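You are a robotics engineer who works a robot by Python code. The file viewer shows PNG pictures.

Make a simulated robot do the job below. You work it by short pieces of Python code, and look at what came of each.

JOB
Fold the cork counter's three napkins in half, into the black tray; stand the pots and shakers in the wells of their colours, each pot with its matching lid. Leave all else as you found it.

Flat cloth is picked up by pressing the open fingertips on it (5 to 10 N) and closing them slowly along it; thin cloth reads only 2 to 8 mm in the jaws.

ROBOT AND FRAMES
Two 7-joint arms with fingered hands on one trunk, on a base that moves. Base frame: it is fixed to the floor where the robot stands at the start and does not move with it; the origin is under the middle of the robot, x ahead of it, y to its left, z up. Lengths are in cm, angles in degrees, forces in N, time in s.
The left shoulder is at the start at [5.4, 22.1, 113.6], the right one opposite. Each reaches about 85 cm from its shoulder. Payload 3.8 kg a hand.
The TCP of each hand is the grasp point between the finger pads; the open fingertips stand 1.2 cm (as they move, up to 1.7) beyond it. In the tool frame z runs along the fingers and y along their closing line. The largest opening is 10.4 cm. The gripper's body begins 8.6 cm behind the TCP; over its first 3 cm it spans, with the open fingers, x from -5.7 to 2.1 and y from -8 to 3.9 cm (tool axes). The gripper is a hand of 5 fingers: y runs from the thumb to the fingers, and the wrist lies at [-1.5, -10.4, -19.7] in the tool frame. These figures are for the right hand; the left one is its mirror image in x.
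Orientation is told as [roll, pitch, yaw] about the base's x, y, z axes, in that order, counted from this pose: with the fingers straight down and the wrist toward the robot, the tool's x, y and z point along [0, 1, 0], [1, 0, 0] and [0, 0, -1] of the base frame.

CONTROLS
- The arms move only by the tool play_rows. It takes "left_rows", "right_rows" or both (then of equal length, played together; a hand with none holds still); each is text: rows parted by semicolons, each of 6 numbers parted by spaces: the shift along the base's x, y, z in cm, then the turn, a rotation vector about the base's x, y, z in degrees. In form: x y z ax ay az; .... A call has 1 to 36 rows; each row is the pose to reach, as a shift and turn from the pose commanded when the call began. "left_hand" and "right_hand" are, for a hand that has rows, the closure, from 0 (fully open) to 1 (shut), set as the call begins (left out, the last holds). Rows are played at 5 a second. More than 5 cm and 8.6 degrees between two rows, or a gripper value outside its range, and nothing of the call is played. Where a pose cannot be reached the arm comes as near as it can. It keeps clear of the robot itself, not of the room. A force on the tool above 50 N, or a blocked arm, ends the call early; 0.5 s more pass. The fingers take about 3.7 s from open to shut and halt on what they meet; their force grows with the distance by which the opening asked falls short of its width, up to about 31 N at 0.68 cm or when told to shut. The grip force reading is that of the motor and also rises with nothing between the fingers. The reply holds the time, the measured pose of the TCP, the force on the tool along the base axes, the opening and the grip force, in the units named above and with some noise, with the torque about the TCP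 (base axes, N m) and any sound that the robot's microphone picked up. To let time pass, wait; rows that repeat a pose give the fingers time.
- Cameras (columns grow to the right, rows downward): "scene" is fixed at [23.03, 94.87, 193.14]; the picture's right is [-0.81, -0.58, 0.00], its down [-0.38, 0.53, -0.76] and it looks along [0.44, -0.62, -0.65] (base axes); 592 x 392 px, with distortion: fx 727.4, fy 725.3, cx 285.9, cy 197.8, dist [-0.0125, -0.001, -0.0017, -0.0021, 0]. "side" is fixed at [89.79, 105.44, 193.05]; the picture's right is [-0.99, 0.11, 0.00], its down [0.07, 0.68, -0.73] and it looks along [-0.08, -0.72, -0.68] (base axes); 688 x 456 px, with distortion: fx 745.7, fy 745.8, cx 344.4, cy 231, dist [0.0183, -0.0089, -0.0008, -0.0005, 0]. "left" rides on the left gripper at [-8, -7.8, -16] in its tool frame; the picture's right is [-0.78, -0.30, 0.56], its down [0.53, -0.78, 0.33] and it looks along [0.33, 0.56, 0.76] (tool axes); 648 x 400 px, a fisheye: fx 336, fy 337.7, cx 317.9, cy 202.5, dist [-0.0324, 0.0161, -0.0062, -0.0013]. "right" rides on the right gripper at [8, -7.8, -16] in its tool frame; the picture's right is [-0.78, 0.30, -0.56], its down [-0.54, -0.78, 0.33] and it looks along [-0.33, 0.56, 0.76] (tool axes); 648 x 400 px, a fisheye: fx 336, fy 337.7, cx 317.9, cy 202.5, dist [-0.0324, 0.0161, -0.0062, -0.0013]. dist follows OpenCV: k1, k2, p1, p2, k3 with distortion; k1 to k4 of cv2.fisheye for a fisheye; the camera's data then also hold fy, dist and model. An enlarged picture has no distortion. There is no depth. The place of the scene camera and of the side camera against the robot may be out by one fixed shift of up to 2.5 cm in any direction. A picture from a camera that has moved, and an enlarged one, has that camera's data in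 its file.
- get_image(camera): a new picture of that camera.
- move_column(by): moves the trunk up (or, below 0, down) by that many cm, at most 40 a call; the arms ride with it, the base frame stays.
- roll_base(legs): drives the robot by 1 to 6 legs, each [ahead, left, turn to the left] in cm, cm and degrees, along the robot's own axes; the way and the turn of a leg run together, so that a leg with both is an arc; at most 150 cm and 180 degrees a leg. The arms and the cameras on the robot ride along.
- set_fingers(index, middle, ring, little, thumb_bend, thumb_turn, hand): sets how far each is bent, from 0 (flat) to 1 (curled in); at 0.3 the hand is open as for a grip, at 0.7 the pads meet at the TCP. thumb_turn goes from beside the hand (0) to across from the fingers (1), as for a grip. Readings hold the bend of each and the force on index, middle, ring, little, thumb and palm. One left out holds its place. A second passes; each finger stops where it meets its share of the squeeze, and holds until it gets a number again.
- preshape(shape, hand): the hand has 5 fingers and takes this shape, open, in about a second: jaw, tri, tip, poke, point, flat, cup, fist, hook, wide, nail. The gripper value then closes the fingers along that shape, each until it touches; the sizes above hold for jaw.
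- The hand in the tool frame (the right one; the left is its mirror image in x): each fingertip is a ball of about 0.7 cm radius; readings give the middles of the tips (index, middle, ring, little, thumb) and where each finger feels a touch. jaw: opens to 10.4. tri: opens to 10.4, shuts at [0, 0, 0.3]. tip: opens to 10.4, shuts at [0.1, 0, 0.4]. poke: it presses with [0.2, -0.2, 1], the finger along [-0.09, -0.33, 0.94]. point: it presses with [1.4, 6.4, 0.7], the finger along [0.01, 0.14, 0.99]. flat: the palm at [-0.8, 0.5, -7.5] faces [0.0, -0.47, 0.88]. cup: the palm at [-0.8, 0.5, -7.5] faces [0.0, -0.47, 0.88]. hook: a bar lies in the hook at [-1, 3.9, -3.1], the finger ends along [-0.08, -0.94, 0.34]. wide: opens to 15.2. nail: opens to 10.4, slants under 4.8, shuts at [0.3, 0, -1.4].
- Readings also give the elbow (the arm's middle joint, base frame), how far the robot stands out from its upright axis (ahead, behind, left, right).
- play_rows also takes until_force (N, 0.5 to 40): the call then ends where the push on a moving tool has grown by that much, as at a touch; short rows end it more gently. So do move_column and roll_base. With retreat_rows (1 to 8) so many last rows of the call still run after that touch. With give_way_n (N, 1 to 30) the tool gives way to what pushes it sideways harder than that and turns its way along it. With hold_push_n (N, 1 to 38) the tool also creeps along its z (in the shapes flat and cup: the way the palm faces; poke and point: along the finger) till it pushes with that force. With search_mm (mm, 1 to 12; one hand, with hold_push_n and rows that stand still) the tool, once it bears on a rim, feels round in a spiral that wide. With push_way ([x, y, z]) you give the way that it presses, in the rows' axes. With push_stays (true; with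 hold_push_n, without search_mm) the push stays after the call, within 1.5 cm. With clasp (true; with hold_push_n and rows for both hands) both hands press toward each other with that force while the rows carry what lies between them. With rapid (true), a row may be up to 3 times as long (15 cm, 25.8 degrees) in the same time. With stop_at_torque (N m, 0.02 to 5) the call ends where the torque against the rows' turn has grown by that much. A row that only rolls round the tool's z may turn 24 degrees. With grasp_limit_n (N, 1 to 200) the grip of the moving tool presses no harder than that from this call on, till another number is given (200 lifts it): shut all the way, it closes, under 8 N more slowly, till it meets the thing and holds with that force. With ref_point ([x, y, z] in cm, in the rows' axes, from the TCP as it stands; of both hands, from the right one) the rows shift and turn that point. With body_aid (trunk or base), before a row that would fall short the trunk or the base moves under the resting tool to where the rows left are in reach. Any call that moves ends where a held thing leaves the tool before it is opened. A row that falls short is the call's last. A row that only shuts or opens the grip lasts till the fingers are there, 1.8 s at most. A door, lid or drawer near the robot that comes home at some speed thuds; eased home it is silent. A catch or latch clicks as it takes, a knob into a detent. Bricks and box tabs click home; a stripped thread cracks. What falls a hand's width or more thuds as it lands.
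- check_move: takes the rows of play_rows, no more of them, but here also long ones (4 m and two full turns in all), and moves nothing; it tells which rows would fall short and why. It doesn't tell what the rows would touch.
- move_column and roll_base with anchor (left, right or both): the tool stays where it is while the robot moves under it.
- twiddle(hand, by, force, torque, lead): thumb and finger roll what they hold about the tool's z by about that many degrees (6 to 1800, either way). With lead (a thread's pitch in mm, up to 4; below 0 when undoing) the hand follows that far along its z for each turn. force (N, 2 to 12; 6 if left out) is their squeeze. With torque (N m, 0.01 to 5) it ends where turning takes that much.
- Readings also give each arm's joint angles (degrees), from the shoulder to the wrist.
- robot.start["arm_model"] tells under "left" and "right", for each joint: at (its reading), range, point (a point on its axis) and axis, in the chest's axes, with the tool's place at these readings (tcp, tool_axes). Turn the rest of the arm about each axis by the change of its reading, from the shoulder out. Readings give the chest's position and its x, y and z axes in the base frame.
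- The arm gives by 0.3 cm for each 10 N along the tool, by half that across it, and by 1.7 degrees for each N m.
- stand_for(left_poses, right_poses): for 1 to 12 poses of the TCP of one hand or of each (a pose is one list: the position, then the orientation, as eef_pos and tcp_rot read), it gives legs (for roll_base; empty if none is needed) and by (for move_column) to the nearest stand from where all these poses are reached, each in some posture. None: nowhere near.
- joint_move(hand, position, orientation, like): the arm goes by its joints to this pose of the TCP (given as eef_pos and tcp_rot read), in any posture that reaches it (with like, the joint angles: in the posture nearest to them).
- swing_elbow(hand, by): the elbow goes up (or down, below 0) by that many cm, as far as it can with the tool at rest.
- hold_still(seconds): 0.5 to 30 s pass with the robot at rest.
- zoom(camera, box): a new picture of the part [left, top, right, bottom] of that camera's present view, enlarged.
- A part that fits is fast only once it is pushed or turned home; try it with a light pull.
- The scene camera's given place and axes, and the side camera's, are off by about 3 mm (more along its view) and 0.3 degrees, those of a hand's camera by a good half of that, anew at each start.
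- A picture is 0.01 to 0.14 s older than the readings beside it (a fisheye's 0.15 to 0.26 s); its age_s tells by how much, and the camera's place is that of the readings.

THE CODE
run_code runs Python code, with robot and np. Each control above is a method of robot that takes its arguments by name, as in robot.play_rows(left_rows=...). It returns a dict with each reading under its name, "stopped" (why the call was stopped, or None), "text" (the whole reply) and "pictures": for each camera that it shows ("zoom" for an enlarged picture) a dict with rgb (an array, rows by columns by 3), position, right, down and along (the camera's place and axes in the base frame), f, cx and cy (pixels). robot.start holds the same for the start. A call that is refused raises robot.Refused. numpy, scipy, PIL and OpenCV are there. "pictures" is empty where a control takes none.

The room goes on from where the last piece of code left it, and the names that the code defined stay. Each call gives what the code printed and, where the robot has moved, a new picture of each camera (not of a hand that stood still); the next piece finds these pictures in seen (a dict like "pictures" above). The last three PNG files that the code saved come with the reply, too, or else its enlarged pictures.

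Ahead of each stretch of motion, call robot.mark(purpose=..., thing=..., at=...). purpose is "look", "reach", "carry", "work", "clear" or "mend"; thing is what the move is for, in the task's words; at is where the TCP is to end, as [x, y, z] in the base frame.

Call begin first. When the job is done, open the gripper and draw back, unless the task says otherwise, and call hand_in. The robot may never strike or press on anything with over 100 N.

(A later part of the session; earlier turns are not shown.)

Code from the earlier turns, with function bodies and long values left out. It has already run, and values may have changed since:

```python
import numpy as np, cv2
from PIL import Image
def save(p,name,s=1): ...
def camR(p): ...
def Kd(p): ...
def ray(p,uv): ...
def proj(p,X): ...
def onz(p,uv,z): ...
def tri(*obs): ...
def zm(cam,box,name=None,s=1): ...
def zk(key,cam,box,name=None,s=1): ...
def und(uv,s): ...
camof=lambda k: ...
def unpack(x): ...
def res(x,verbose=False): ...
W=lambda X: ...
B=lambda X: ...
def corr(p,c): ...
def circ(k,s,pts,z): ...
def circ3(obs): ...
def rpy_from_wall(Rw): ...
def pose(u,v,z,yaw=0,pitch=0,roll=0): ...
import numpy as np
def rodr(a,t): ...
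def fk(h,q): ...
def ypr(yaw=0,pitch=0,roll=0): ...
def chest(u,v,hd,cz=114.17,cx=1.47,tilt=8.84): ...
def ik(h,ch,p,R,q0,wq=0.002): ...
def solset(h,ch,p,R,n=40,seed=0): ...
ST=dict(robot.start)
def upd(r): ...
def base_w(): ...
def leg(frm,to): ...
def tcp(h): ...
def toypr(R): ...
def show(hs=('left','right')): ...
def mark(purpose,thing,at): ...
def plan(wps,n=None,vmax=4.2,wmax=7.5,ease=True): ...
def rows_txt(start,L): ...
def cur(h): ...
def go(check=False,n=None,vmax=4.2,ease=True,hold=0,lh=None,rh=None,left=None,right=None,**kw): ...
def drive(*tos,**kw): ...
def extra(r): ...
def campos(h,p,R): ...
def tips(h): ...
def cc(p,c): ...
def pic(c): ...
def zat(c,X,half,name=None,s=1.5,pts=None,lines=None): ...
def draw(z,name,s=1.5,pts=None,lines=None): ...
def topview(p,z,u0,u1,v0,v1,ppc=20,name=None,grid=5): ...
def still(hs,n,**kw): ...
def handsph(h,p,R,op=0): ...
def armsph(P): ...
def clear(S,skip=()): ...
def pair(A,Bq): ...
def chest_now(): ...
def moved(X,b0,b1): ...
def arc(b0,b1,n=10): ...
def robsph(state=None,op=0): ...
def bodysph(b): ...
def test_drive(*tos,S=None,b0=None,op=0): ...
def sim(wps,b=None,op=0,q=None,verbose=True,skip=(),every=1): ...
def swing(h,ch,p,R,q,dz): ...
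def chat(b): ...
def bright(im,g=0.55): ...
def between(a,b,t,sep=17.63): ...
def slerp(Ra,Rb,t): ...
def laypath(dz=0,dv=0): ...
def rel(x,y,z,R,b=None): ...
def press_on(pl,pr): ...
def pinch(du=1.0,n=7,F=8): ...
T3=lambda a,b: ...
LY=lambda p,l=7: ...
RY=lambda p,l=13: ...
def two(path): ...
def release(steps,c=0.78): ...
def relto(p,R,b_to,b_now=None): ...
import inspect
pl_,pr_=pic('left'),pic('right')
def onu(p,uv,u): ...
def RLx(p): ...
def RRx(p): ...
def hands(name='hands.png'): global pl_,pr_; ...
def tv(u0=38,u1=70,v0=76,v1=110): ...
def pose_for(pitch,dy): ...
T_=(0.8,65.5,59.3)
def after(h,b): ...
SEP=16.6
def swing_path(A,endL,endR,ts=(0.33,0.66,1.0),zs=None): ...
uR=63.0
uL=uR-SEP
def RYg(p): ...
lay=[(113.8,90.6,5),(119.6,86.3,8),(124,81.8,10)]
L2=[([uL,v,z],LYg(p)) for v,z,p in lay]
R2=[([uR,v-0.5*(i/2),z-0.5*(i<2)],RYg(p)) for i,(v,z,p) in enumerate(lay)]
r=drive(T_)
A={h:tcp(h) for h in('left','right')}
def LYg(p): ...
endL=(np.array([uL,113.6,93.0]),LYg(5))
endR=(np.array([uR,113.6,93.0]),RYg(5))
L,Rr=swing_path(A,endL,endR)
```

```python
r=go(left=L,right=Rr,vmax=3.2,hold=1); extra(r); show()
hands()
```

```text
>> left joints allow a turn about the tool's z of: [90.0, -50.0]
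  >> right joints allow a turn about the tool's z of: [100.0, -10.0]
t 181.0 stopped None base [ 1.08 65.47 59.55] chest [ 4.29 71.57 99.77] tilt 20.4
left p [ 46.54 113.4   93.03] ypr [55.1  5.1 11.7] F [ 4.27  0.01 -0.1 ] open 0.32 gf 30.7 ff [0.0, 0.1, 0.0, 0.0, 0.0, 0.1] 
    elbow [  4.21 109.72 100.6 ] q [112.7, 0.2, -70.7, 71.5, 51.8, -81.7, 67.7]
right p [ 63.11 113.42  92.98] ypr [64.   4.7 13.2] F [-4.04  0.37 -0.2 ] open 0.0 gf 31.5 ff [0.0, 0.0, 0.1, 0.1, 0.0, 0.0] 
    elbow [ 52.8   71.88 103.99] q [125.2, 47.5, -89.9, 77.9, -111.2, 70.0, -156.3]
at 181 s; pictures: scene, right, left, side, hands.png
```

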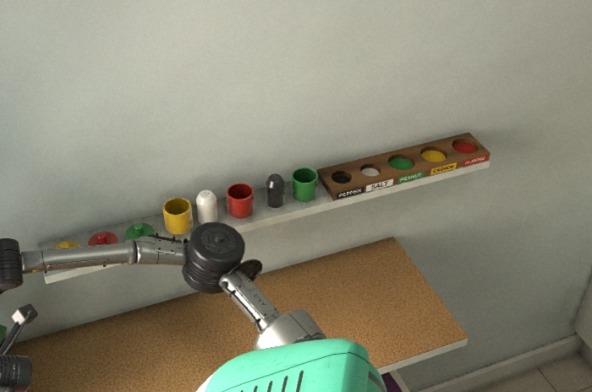

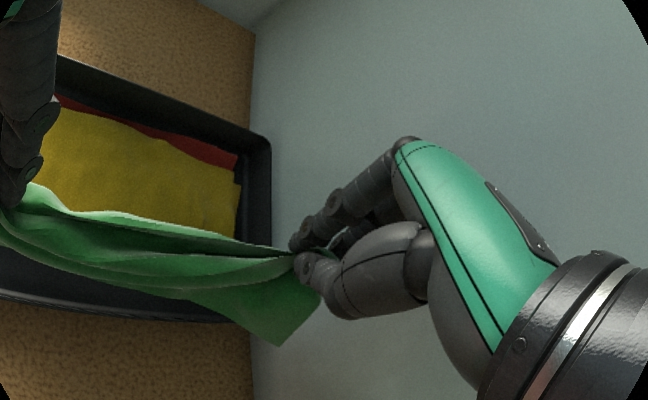

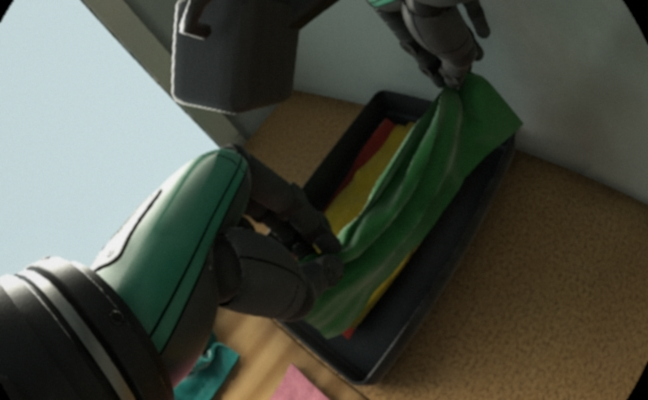

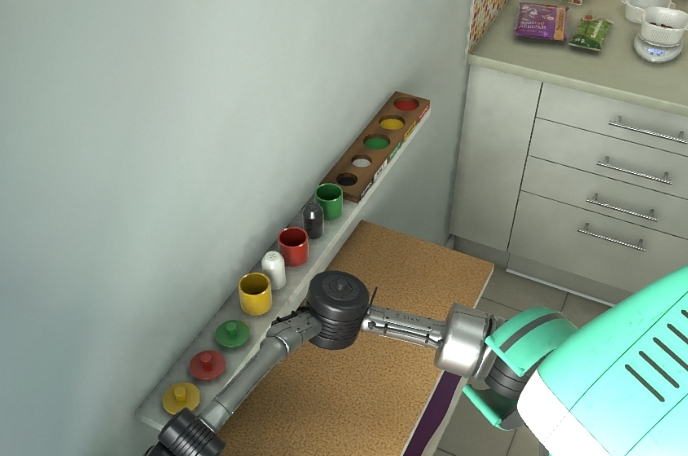

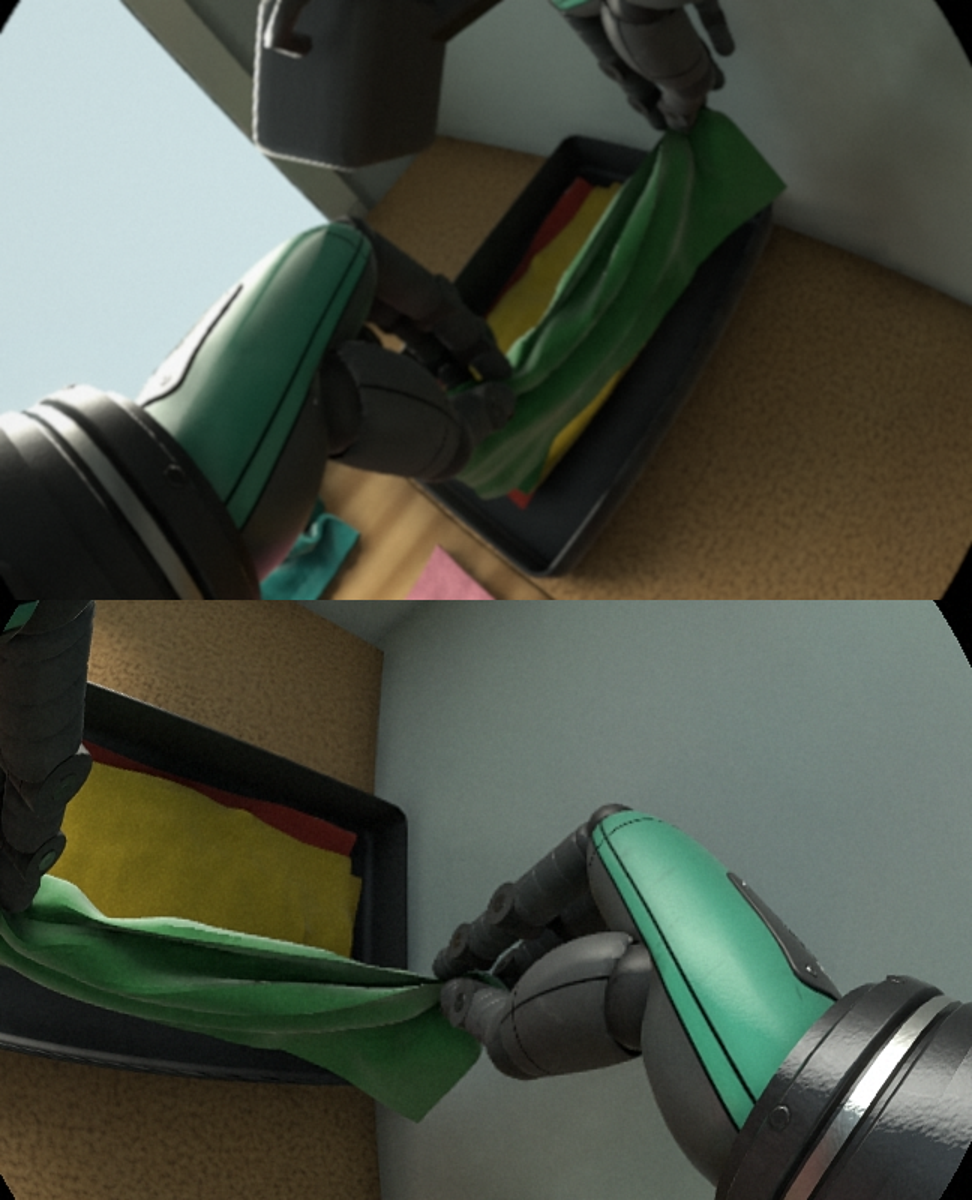

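```python
print(tri((pl_,(787/1.5,185/1.5)),(pr_,(417/1.5,522/1.5))))
print('tray',onz(pl_,(545/1.5,576/1.5),82),onz(pl_,(572/1.5,137/1.5),82),onz(pr_,(405/1.5,212/1.5),82))
print('red corner',onz(pl_,(525/1.5,506/1.5),78.5),onz(pr_,(357/1.5,234/1.5),78.8),'yellow',onz(pr_,(361/1.5,278/1.5),79),onz(pr_,(351/1.5,350/1.5),79))
```

```text
(array([ 65.73, 108.11,  87.01]), [0.25, 0.25])
tray [ 40.59 110.39  82.  ] [ 69.78 128.16  82.  ] [ 69.42 128.81  82.  ]
red corner [ 42.91 115.31  78.5 ] [ 67.48 127.68  78.8 ] yellow [ 67.84 124.21  79.  ] [ 67.11 118.87  79.  ]
at 181 s; pictures: none, as the robot has not moved
```

```python
uL=46.95
lay=[(114.3,90.6,5),(119.6,86.4,8),(123.9,81.9,10)]
L2=[([uL,v,z],LYg(p)) for v,z,p in lay]
R2=[([uR,114.8,90.2],RYg(5)),([uR,119.6,86.1],RYg(8)),([uR,123.5,81.7],RYg(10))]
q,_=sim({'left':L2,'right':R2},every=2)
mark('carry','green napkin',L2[-1][0])
r=go(left=L2,right=R2,vmax=1.8,hold=1); extra(r); show()
hands()
def tvt(z=79.8):
    a=topview(pl_,z,38,72,106,132,ppc=22); b=topview(pr_,z,38,72,106,132,ppc=22)
    Image.fromarray(bright(np.hstack([a,b]))).save('tv.png')
tvt()
```

```text
l [ 47. 114.  92.] e0.0 H(9.4, 'trayN', 25) A(18.2, 'table', 0) el[  4. 110. 100.]| r [ 63. 114.  92.] e0.0 H(2.0, 'wall', 14) A(2.6, 'shelf', 0) el[ 53.  72. 104.]| (1.9, (19, 31))
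 l [ 47. 115.  90.] e0.0 H(7.2, 'trayN', 25) A(16.9, 'table', 0) el[  4. 110.  99.]| r [ 63. 116.  89.] e0.0 H(2.2, 'wall', 14) A(2.8, 'shelf', 0) el[ 52.  74. 103.]| (1.2, (19, 31))
 l [ 47. 119.  87.] e0.0 H(5.3, 'trayFr', 12) A(15.7, 'table', 0) el[  3. 110.  98.]| r [ 63. 119.  87.] e0.0 H(2.2, 'wall', 14) A(3.5, 'shelf', 0) el[ 52.  76. 102.]| (1.5, (19, 31))
 l [ 47. 122.  84.] e0.0 H(2.9, 'trayFr', 12) A(14.3, 'table', 0) el[  3. 111.  96.]| r [ 63. 122.  84.] e0.0 H(2.3, 'wall', 14) A(3.9, 'shelf', 4) el[ 51.  78. 100.]| (1.6, (22, 31))
 l [ 47. 124.  82.] e0.0 H(1.2, 'trayF', 12) A(13.5, 'table', 0) el[  3. 111.  95.]| r [ 63. 124.  82.] e0.0 H(2.3, 'wall', 14) A(4.4, 'shelf', 3) el[50. 80. 99.]| (1.6, (22, 31))
{'left': array([103.,   3., -77.,  61.,  44., -63.,  63.]), 'right': array([ 113.,   32.,  -94.,   59., -120.,   51., -151.])}
  >> left joints allow a turn about the tool's z of: [70.0, -40.0]
  >> right joints allow a turn about the tool's z of: [70.0, -10.0]
t 184.7 stopped None base [ 1.08 65.47 59.55] chest [ 4.24 71.55 99.83] tilt 20.3
left p [ 46.93 123.85  81.94] ypr [54.9 10.1 10. ] F [ 1.66  0.   -0.2 ] open 0.32 gf 30.8 ff [0.0, 0.0, 0.1, 0.1, 0.0, 0.0] 
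    elbow [  2.87 110.52  95.4 ] q [103.1, 3.4, -77.0, 61.4, 43.4, -62.9, 62.4]
right p [ 63.06 123.42  81.7 ] ypr [63.7 10.  13.2] F [-1.59 -0.31 -0.1 ] open 0.0 gf 30.3 ff [0.0, 0.1, 0.0, 0.0, 0.0, 0.0] 
    elbow [49.72 79.65 99.39] q [112.7, 31.9, -93.1, 58.9, -120.3, 51.7, -151.1]
at 185 s; pictures: scene, right, left, side, hands.png, tv.png
```

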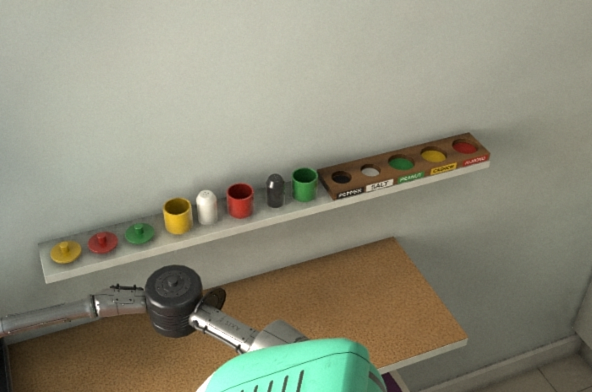

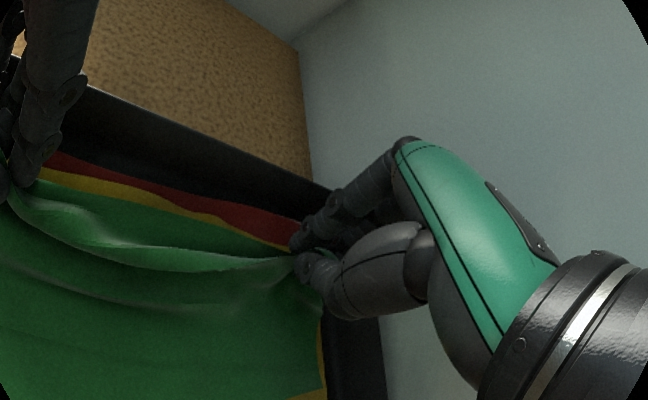

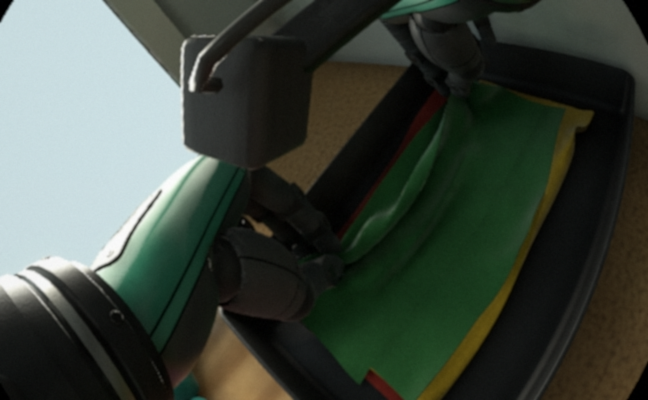

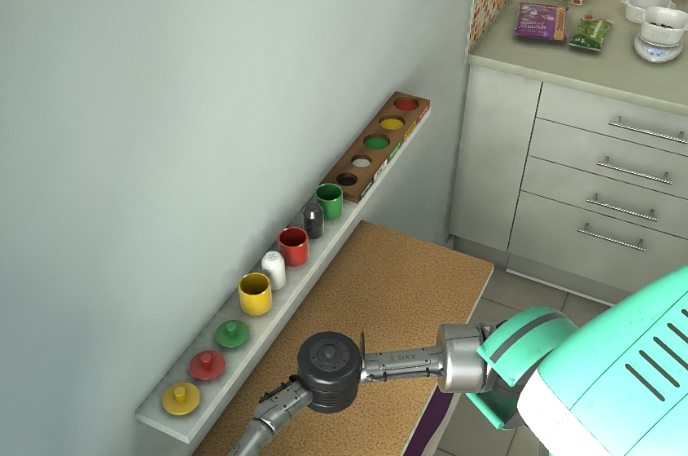

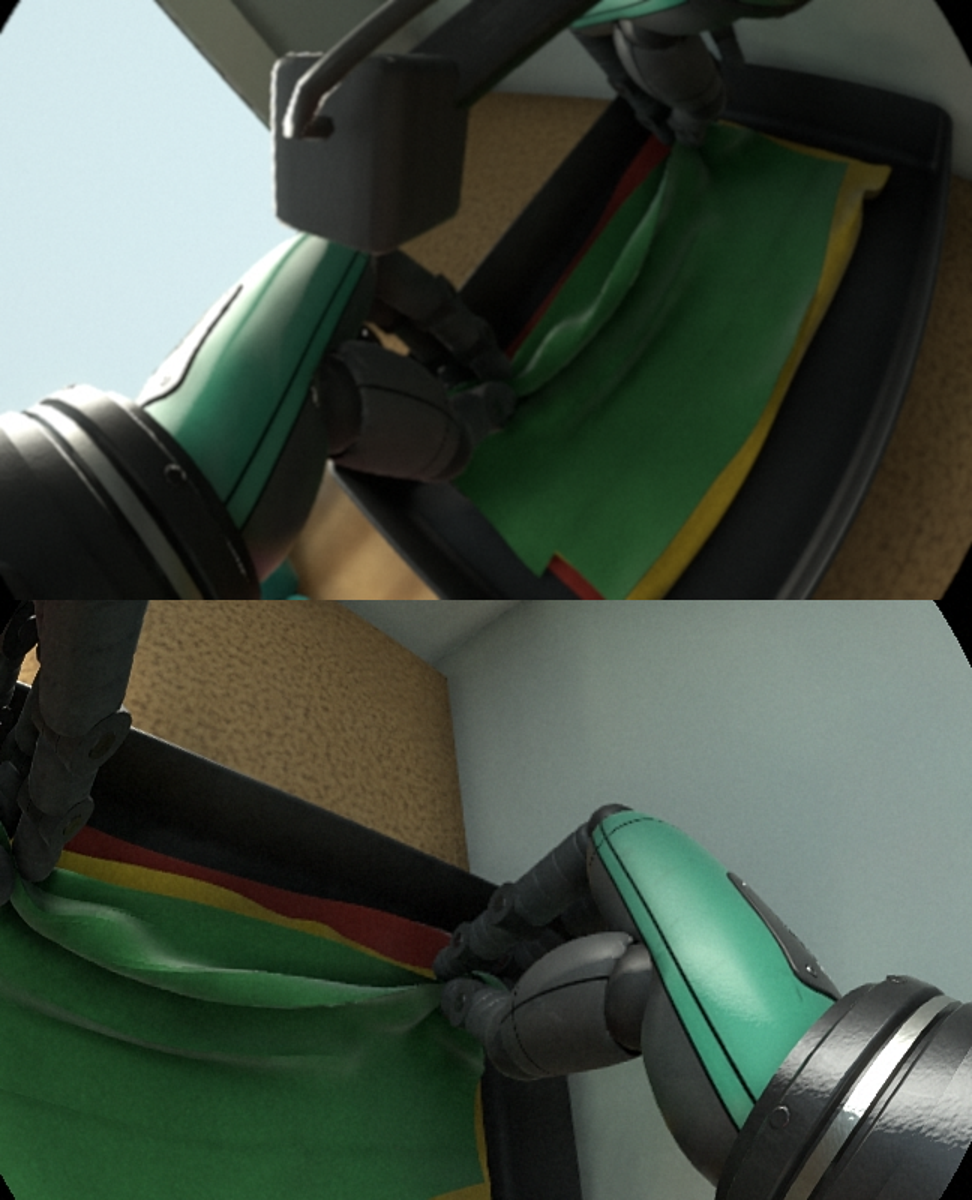

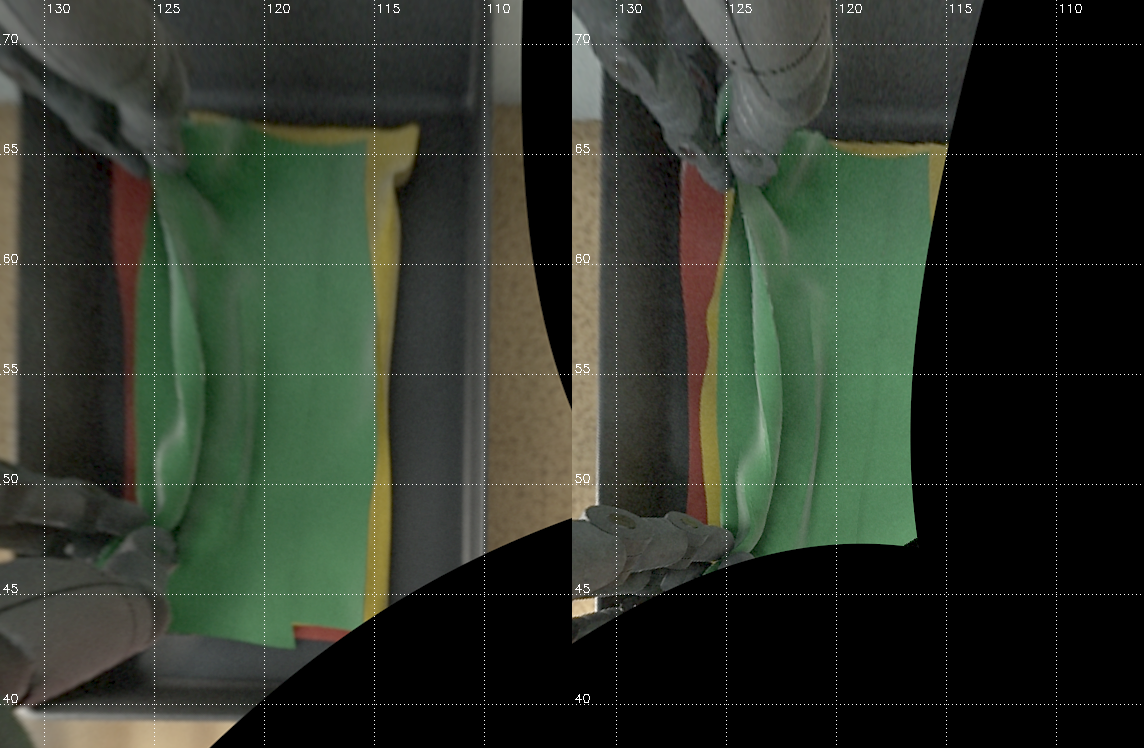

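```python
mark('clear','green napkin',tcp('left')[0]+[-1.5,-1,8])
r=release([(0.2,0,0),(0.5,0.2,0),(0.8,0.5,0),(1.2,1.0,0),(1.7,1.8,0),(2.1,3.0,-0.2),(2.0,4.8,-0.6),(1.0,6.8,-1.2),(-0.5,8,-1.8)],c=0.76); extra(r); show()
hands(); tvt()
```

```text
>> left joints allow a turn about the tool's z of: [80.0, -50.0]
  >> right joints allow a turn about the tool's z of: [70.0, -10.0]
t 187.0 stopped None base [ 1.08 65.47 59.55] chest [ 4.26 71.6  99.79] tilt 20.4
left p [ 45.11 123.4   89.88] ypr [54.9 10.1 10. ] F [ 0.22  0.02 -0.1 ] open 2.44 gf 0.1 ff [0.0, 0.0, 0.1, 0.0, 0.0, 0.0] 
    elbow [  1.7  111.41  98.9 ] q [109.7, 6.2, -73.2, 66.2, 48.6, -70.5, 60.1]
right p [ 61.26 122.89  89.65] ypr [63.6 10.1 12.9] F [ 0.22  0.02 -0.3 ] open 2.67 gf 0.1 ff [0.0, 0.0, 0.0, 0.0, 0.1, 0.1] 
    elbow [ 49.68  79.15 102.7 ] q [119.7, 32.5, -90.6, 62.2, -116.9, 60.0, -153.1]
at 187 s; pictures: scene, right, left, side, hands.png, tv.png
```

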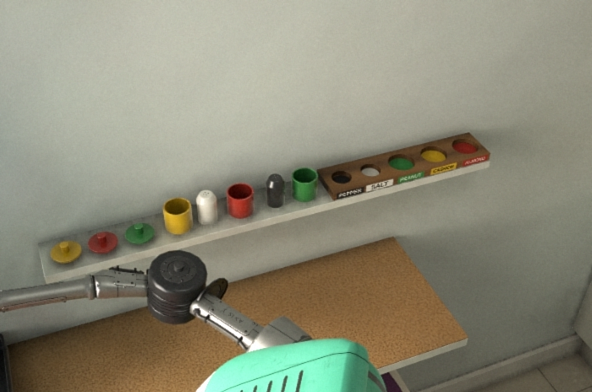

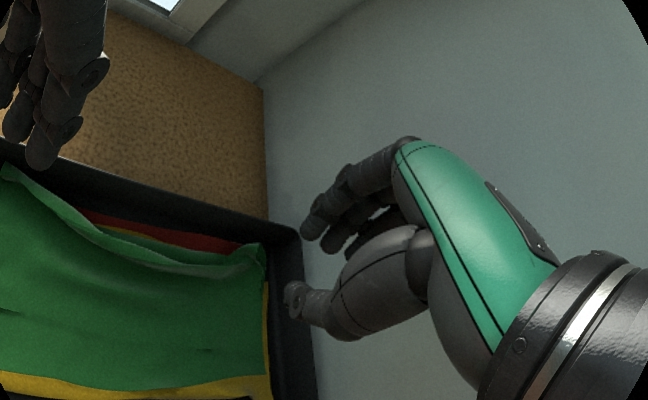

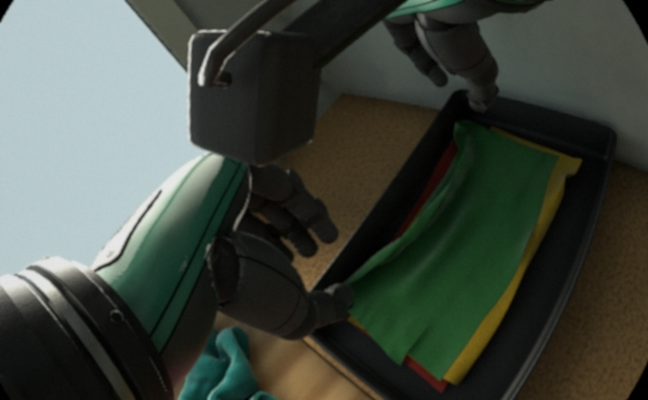

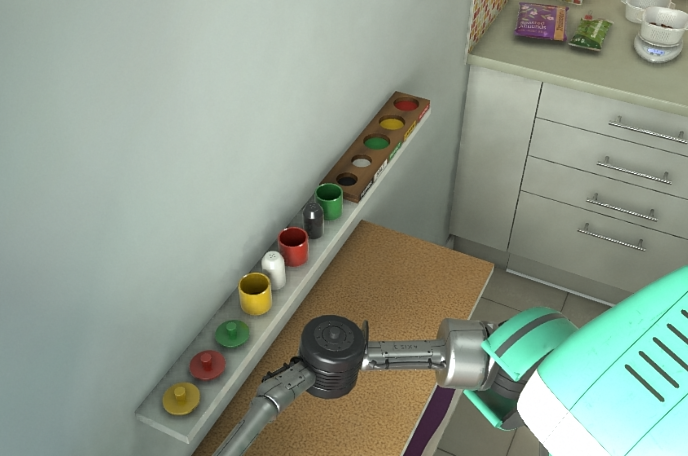

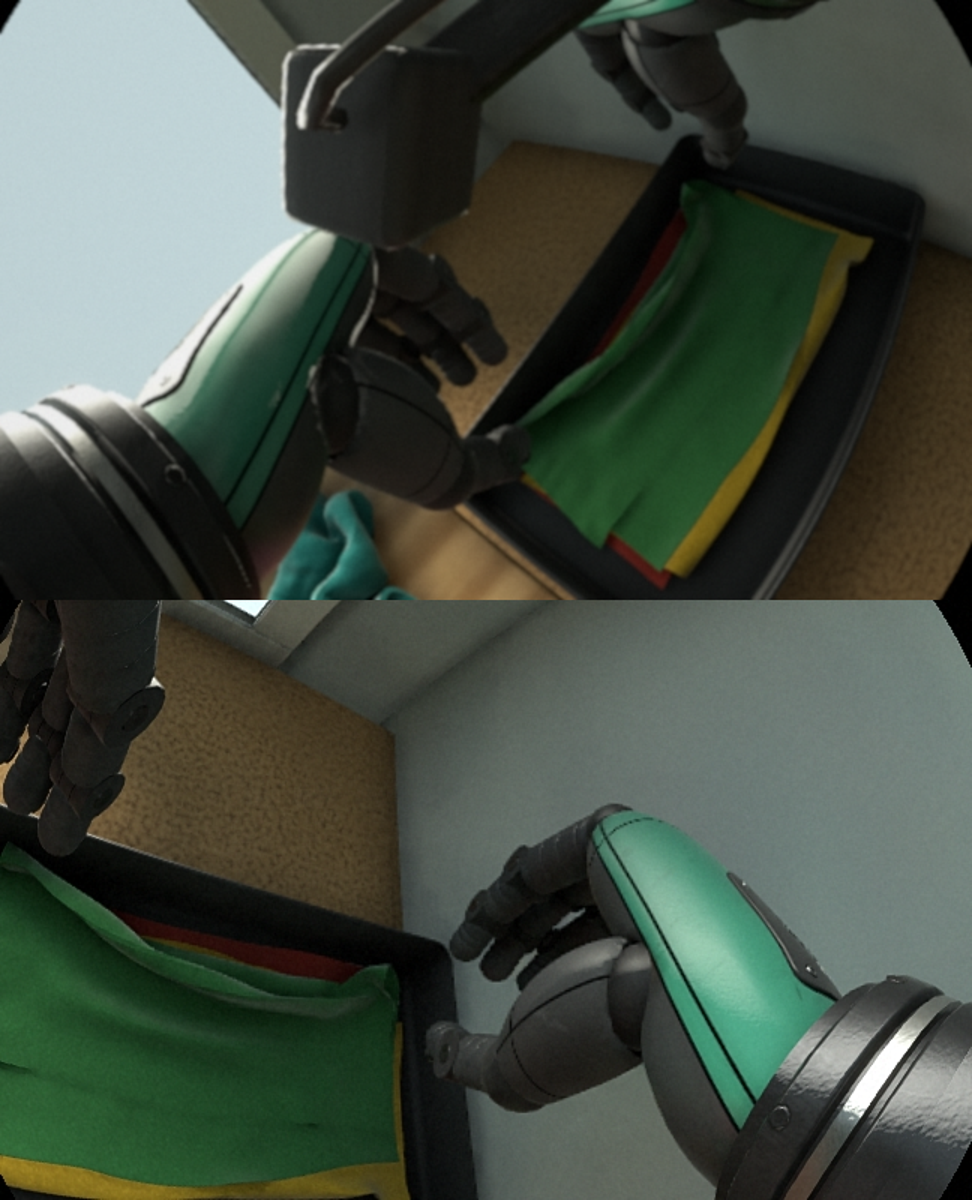

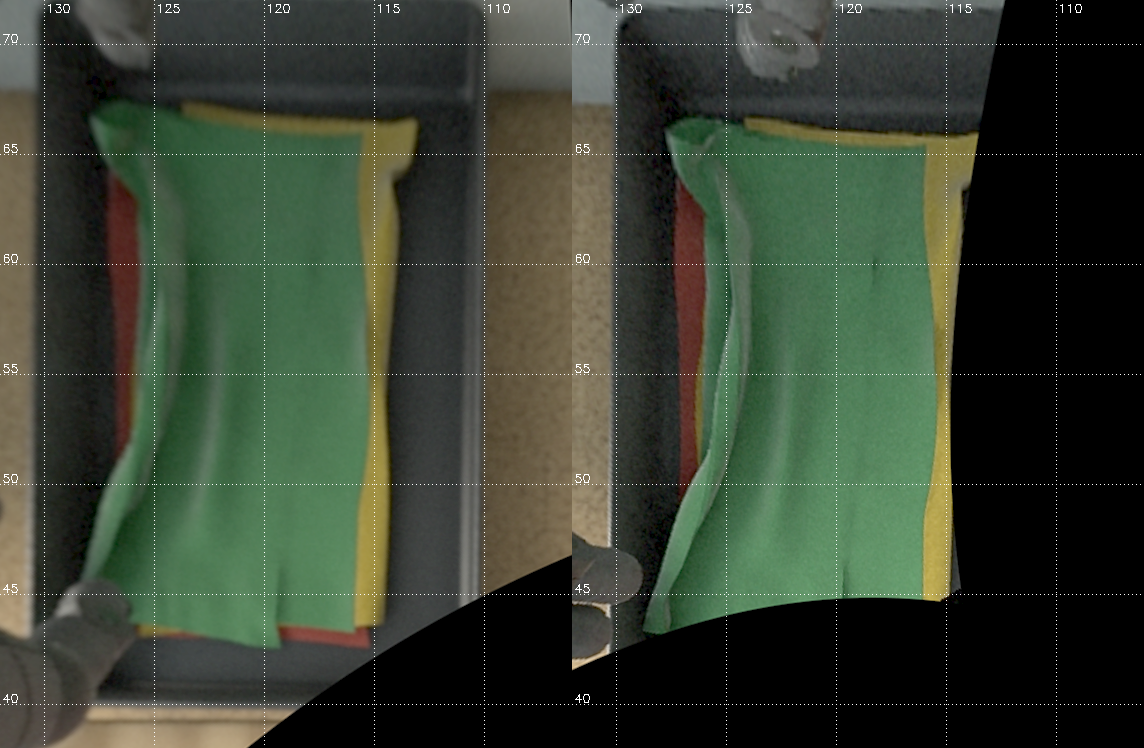

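```python
zl=cc(zm('left',[330,90,620,400]),'left'); zr=cc(zm('right',[0,140,300,400]),'right')
def enh(im):
    g=im[...,1].astype(np.float32); b=cv2.GaussianBlur(g,(0,0),25); d=cv2.GaussianBlur(g,(0,0),1.2)/np.maximum(b,5)
    return np.clip((d-1)*900+128,0,255).astype(np.uint8)
a=topview(zl,79.8,40,70,110,131,ppc=30,grid=0); b=topview(zr,79.8,40,70,110,131,ppc=30,grid=0)
a2=topview(zl,79.8,40,70,110,131,ppc=30); b2=topview(zr,79.8,40,70,110,131,ppc=30)
Image.fromarray(bright(np.hstack([a2,b2]))).save('tv.png')
Image.fromarray(np.hstack([enh(a),enh(b)])).save('z1.png')
Image.fromarray(bright(np.asarray(zr['rgb']))).resize((1100,int(1100*zr['rgb'].shape[0]/zr['rgb'].shape[1])),Image.BICUBIC).save('z2.png')
```

```text
at 187 s; pictures: tv.png, z1.png, z2.png
```

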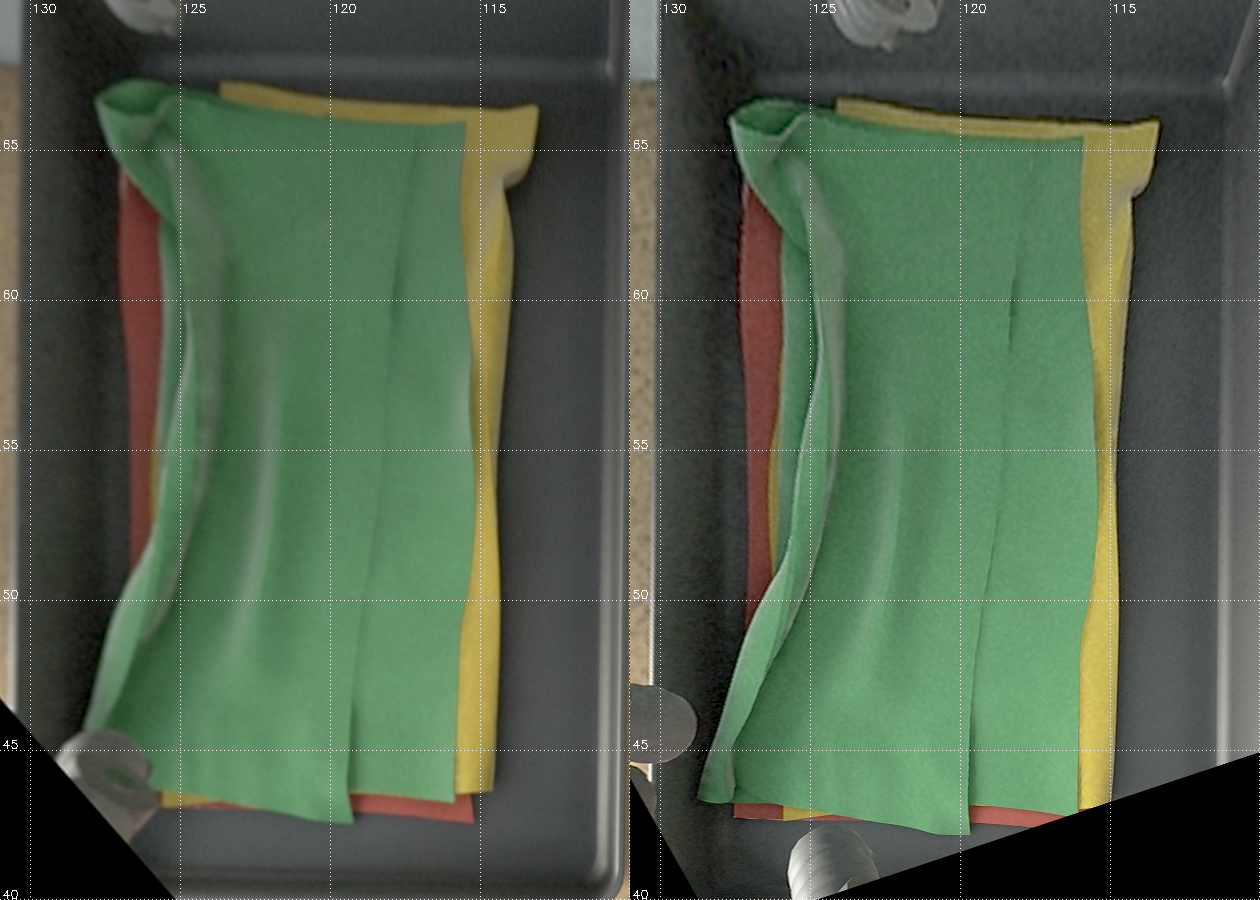

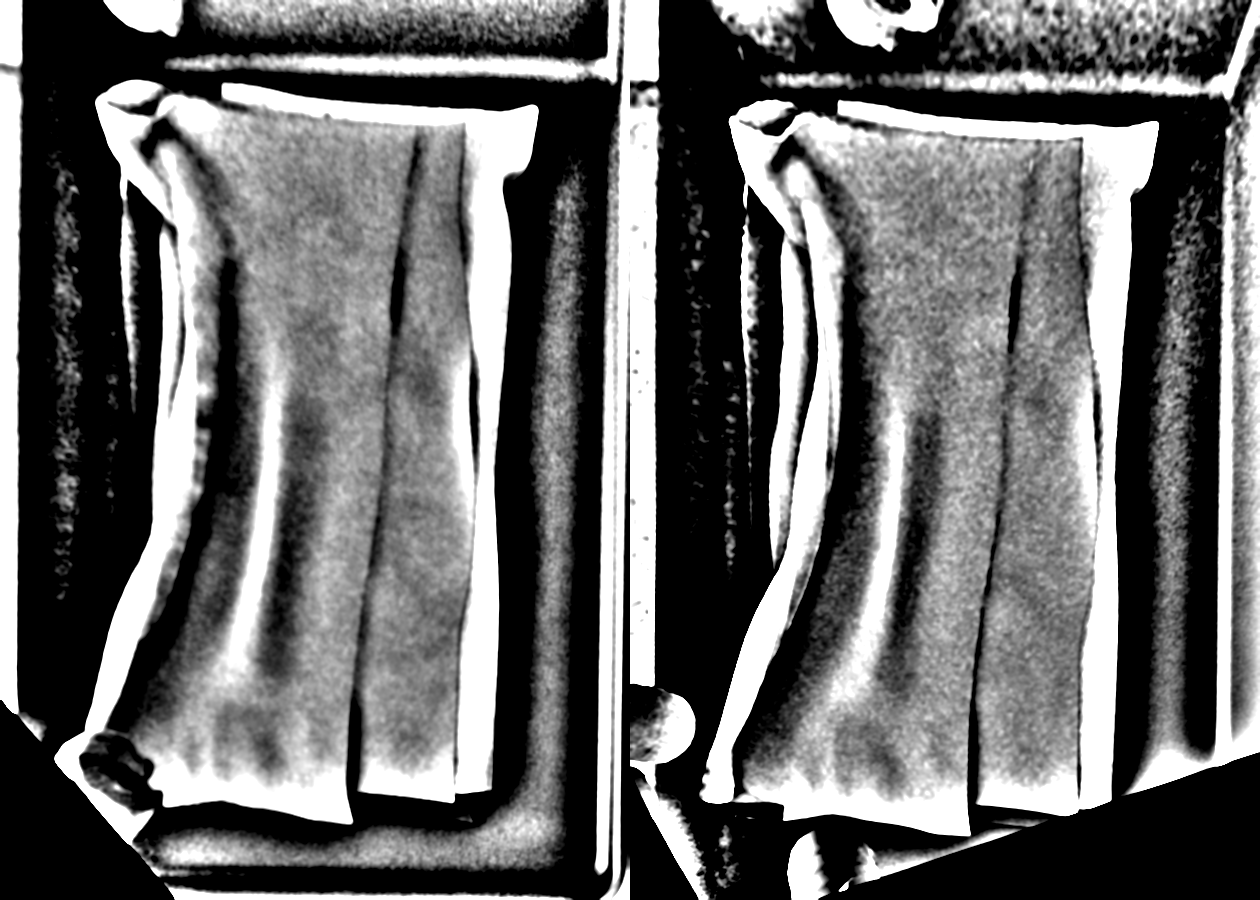

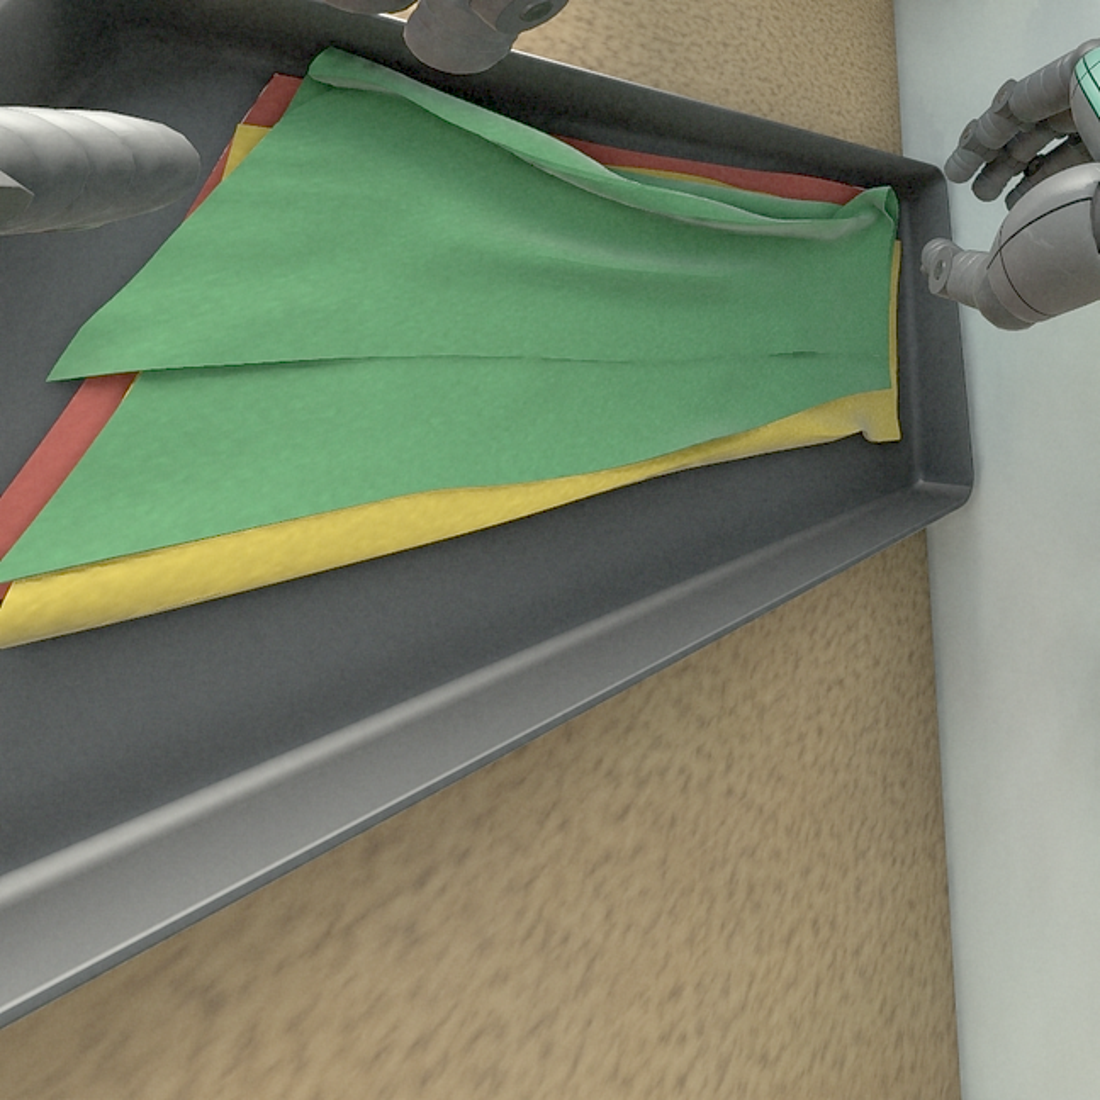

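```python
print(robot.start['left_eef_pos'],robot.start['left_tcp_rot'],robot.start['right_eef_pos'],robot.start['right_tcp_rot'],robot.start['left_joint angles'],robot.start['right_joint angles'])
print([j['range'] for j in robot.start['arm_model']['left']['joints']] if 'joints' in robot.start['arm_model']['left'] else robot.start['arm_model']['left'])
p0,R0=tcp('left'); offs=(tips('left')-p0)@R0; print(offs.round(2))
RD=ypr(62,-9,3.5)
tgt=np.array([49.6,120.9,80.2])   # middle fingertip
pD=tgt-RD@offs[1]; print(pD,(pD+offs@RD.T).round(2))
L=[(pD+[-2,2,6],ypr(58,0,7)),(pD+[0,0,1.5],RD),(pD,RD),(pD+[0,-3.2,0],RD)]
Rr=[([62.3,122.5,95.5],RYg(10))]*4
q,_=sim({'left':L,'right':Rr},every=1,op=0.25)
```

```text
[49.14, 29.19, 117.48] [-0.4, 0.0, -0.1] [49.58, -7.93, 124.34] [-0.1, 0.2, 0.4] [110.8, 67.4, -62.5, 106.9, 82.5, -96.5, 37.0] [135.5, 33.6, -83.1, 92.3, -89.7, 96.7, -121.6]
{'at': [110.81, 67.35, -62.5, 106.93, 82.5, -96.47, 37.02], 'range': [[-66.0, 170.0], [-23.0, 147.0], [-147.0, 147.0], [2.0, 144.0], [-164.0, 164.0], [-115.0, 115.0], [-172.0, 172.0]], 'point': [[3.97, 15.2, 0.02], [3.97, 22.1, 0.02], [7.12, 30.19, 1.22], [16.25, 48.04, 6.16], [22.73, 44.11, 14.01], [33.21, 30.83, 28.53], [37.16, 30.79, 24.7]], 'axis': [[0.0, -1.0, -0.0001], [-0.3554, -0.0001, 0.9347], [-0.3599, -0.9229, -0.1369], [0.7136, -0.1778, -0.6776], [-0.4702, 0.5955, -0.6514], [-0.4217, -0.7999, -0.427], [-0.7174, 0.0064, 0.6966]], 'slides': [False, False, False, False, False, False, False], 'tcp': [46.56, 29.18, 10.66], 'tool_axes': [[0.0028, 1.0, -0.0063], [0.9881, -0.0018, 0.1537], [0.1537, -0.0067, -0.9881]]}
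[[ 2.02 -0.64 -0.42]
 [ 1.87  1.14 -0.35]
 [ 2.    2.74  0.01]
 [ 2.14  4.33  1.18]
 [-2.15  0.05 -0.4 ]]
[ 49.73 118.8   80.91] [[ 51.24 120.18  80.22]
 [ 49.6  120.9   80.2 ]
 [ 48.26 121.82  80.44]
 [ 46.95 122.88  81.47]
 [ 48.66 116.89  80.84]]
 l [ 46. 123.  90.] e0.0 H(7.1, 'trayFr', 8) A(17.1, 'table', 0) el[  3. 111.  99.]| r [ 62. 123.  91.] e0.0 H(3.8, 'wall', 14) A(5.7, 'shelf', 0) el[ 50.  79. 103.]| (1.9, (22, 31))
 l [ 46. 122.  89.] e0.0 H(6.7, 'trayFr', 8) A(17.4, 'table', 0) el[  4. 110.  99.]| r [ 62. 123.  93.] e0.0 H(3.4, 'wall', 14) A(6.2, 'shelf', 0) el[ 49.  79. 104.]| (2.4, (31, 30))
 l [ 47. 121.  88.] e0.0 H(6.2, 'trayFr', 8) A(17.6, 'table', 0) el[  6. 108. 100.]| r [ 62. 123.  95.] e0.0 H(3.1, 'wall', 14) A(6.7, 'shelf', 0) el[ 49.  80. 105.]| (2.6, (30, 31))
 l [ 48. 120.  86.] e0.0 H(5.6, 'trayFr', 12) A(18.0, 'table', 0) el[  9. 106. 100.]| r [ 62. 122.  96.] e0.0 H(3.0, 'wall', 14) A(6.8, 'shelf', 0) el[ 49.  80. 105.]| (1.0, (30, 31))
 l [ 49. 119.  84.] e3.2 H(5.1, 'counter', 4) A(19.1, 'table', 7) el[ 12. 101. 101.]| r [ 62. 122.  96.] e0.0 H(3.0, 'wall', 14) A(6.8, 'shelf', 0) el[ 49.  80. 105.]| (-0.5, (30, 31))
 l [ 50. 119.  82.] e9.6 H(3.2, 'counter', 4) A(18.2, 'trayFr', 6) el[ 12. 101. 101.]| r [ 62. 122.  96.] e0.0 H(3.0, 'wall', 14) A(6.8, 'shelf', 0) el[ 49.  80. 105.]| (-0.2, (30, 31))
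 l [ 50. 119.  81.] e8.8 H(1.6, 'counter', 4) A(16.8, 'trayFr', 6) el[ 12. 101. 100.]| r [ 62. 122.  96.] e0.0 H(3.0, 'wall', 14) A(6.8, 'shelf', 0) el[ 49.  80. 105.]| (1.1, (30, 31))
 l [ 50. 117.  81.] e5.7 H(1.6, 'counter', 4) A(16.9, 'trayFr', 6) el[ 12. 101. 100.]| r [ 62. 122.  96.] e0.0 H(3.0, 'wall', 14) A(6.8, 'shelf', 0) el[ 49.  80. 105.]| (1.9, (30, 31))
 l [ 50. 116.  81.] e1.9 H(1.6, 'counter', 4) A(16.7, 'trayFr', 6) el[ 12. 101. 100.]| r [ 62. 122.  96.] e0.0 H(3.0, 'wall', 14) A(6.8, 'shelf', 0) el[ 49.  80. 105.]| (2.9, (30, 31))
{'left': array([113., -22., -85.,  24.,  68., -73.,  53.]), 'right': array([ 124.,   30.,  -88.,   56., -113.,   64., -161.])}
at 187 s; pictures: none, as the robot has not moved
```

```python
RD=ypr(56,6,6)
tgt=np.array([49.0,121.0,80.3])
pD=tgt-RD@offs[1]; print(pD,(pD+offs@RD.T).round(2))
L=[(pD+[-1,1.5,5],ypr(55.5,8,8)),(pD+[0,0,1.5],RD),(pD,RD),(pD+[0,-3.2,0],RD)]
Rr=[([62.3,122.5,95.5],RYg(10))]*4
q,_=sim({'left':L,'right':Rr},every=1,op=0.25)
print(ST['left_bend'])
```

```text
[ 48.87 118.8   80.57] [[ 50.56 120.14  80.43]
 [ 49.   121.    80.3 ]
 [ 47.7  121.99  80.5 ]
 [ 46.3  122.95  81.51]
 [ 47.71 117.06  79.95]]
 l [ 46. 123.  89.] e0.0 H(6.9, 'trayFr', 8) A(16.8, 'table', 0) el[  2. 111.  99.]| r [ 62. 123.  91.] e0.0 H(3.8, 'wall', 14) A(5.7, 'shelf', 0) el[ 50.  79. 103.]| (2.1, (22, 31))
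 l [ 47. 122.  88.] e0.0 H(6.2, 'trayFr', 8) A(16.4, 'table', 0) el[  3. 111.  98.]| r [ 62. 123.  94.] e0.0 H(3.4, 'wall', 14) A(6.2, 'shelf', 0) el[ 49.  80. 104.]| (3.9, (29, 31))
 l [ 48. 121.  86.] e0.0 H(5.3, 'trayFr', 12) A(16.0, 'table', 0) el[  4. 110.  98.]| r [ 62. 123.  95.] e0.0 H(3.0, 'wall', 14) A(6.7, 'shelf', 0) el[ 49.  80. 105.]| (5.1, (30, 31))
 l [ 48. 120.  84.] e0.0 H(4.5, 'trayFr', 12) A(15.5, 'table', 0) el[  5. 109.  97.]| r [ 62. 122.  96.] e0.0 H(3.0, 'wall', 14) A(6.8, 'shelf', 0) el[ 49.  80. 105.]| (5.4, (30, 31))
 l [ 49. 119.  82.] e0.0 H(3.3, 'counter', 4) A(14.9, 'table', 0) el[  6. 108.  97.]| r [ 62. 122.  96.] e0.0 H(3.0, 'wall', 14) A(6.8, 'shelf', 0) el[ 49.  80. 105.]| (6.0, (30, 31))
 l [ 49. 119.  81.] e0.0 H(1.4, 'counter', 4) A(14.0, 'table', 0) el[  6. 108.  96.]| r [ 62. 122.  96.] e0.0 H(3.0, 'wall', 14) A(6.8, 'shelf', 0) el[ 49.  80. 105.]| (7.2, (30, 31))
 l [ 49. 117.  81.] e0.0 H(1.4, 'counter', 4) A(13.9, 'table', 0) el[  6. 108.  96.]| r [ 62. 122.  96.] e0.0 H(3.0, 'wall', 14) A(6.8, 'shelf', 0) el[ 49.  80. 105.]| (8.0, (30, 31))
 l [ 49. 116.  81.] e0.0 H(1.4, 'counter', 4) A(13.9, 'table', 0) el[  6. 108.  96.]| r [ 62. 122.  96.] e0.0 H(3.0, 'wall', 14) A(6.8, 'shelf', 0) el[ 49.  80. 105.]| (8.9, (31, 37))
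{'left': array([104.,  -5., -80.,  63.,  43., -72.,  69.]), 'right': array([ 124.,   30.,  -88.,   56., -113.,   64., -161.])}
[0.6, 0.61, 0.61, 0.61, 0.61, 1.0]
at 187 s; pictures: none, as the robot has not moved
```

```python
mark('mend','green napkin',pD)
r=go(left=[L[0],(pD+[0,0,1.6],RD)],right=Rr[:2],vmax=2.6); extra(r)
r=upd(robot.set_fingers(hand='left',thumb_turn=0.45,thumb_bend=0.5)); extra(r); show(['left']); print(tips('left'),ST['left_bend'])
hands()
```

```text
>> left joints allow a turn about the tool's z of: [70.0, -30.0]
  >> right joints allow a turn about the tool's z of: [60.0, 0.0]
t 190.1 stopped None base [ 1.08 65.47 59.55] chest [ 4.26 71.56 99.78] tilt 20.4
left p [ 48.88 118.76  82.22] ypr [55.9  5.9  5.9] F [0.11 0.19 0.  ] open 5.34 gf 0.1 ff [0.0, 0.0, 0.0, 0.0, 0.1, 0.1] 
    elbow [  6.27 108.19  98.71] q [110.6, -4.6, -86.1, 56.4, 52.6, -67.3, 66.0]
[[ 50.58 120.09  82.08]
 [ 49.02 120.96  81.95]
 [ 47.72 121.95  82.16]
 [ 46.32 122.92  83.16]
 [ 50.7  113.26  82.77]] [0.6, 0.61, 0.61, 0.61, 0.51, 0.71]
at 190 s; pictures: scene, right, left, side, hands.png
```

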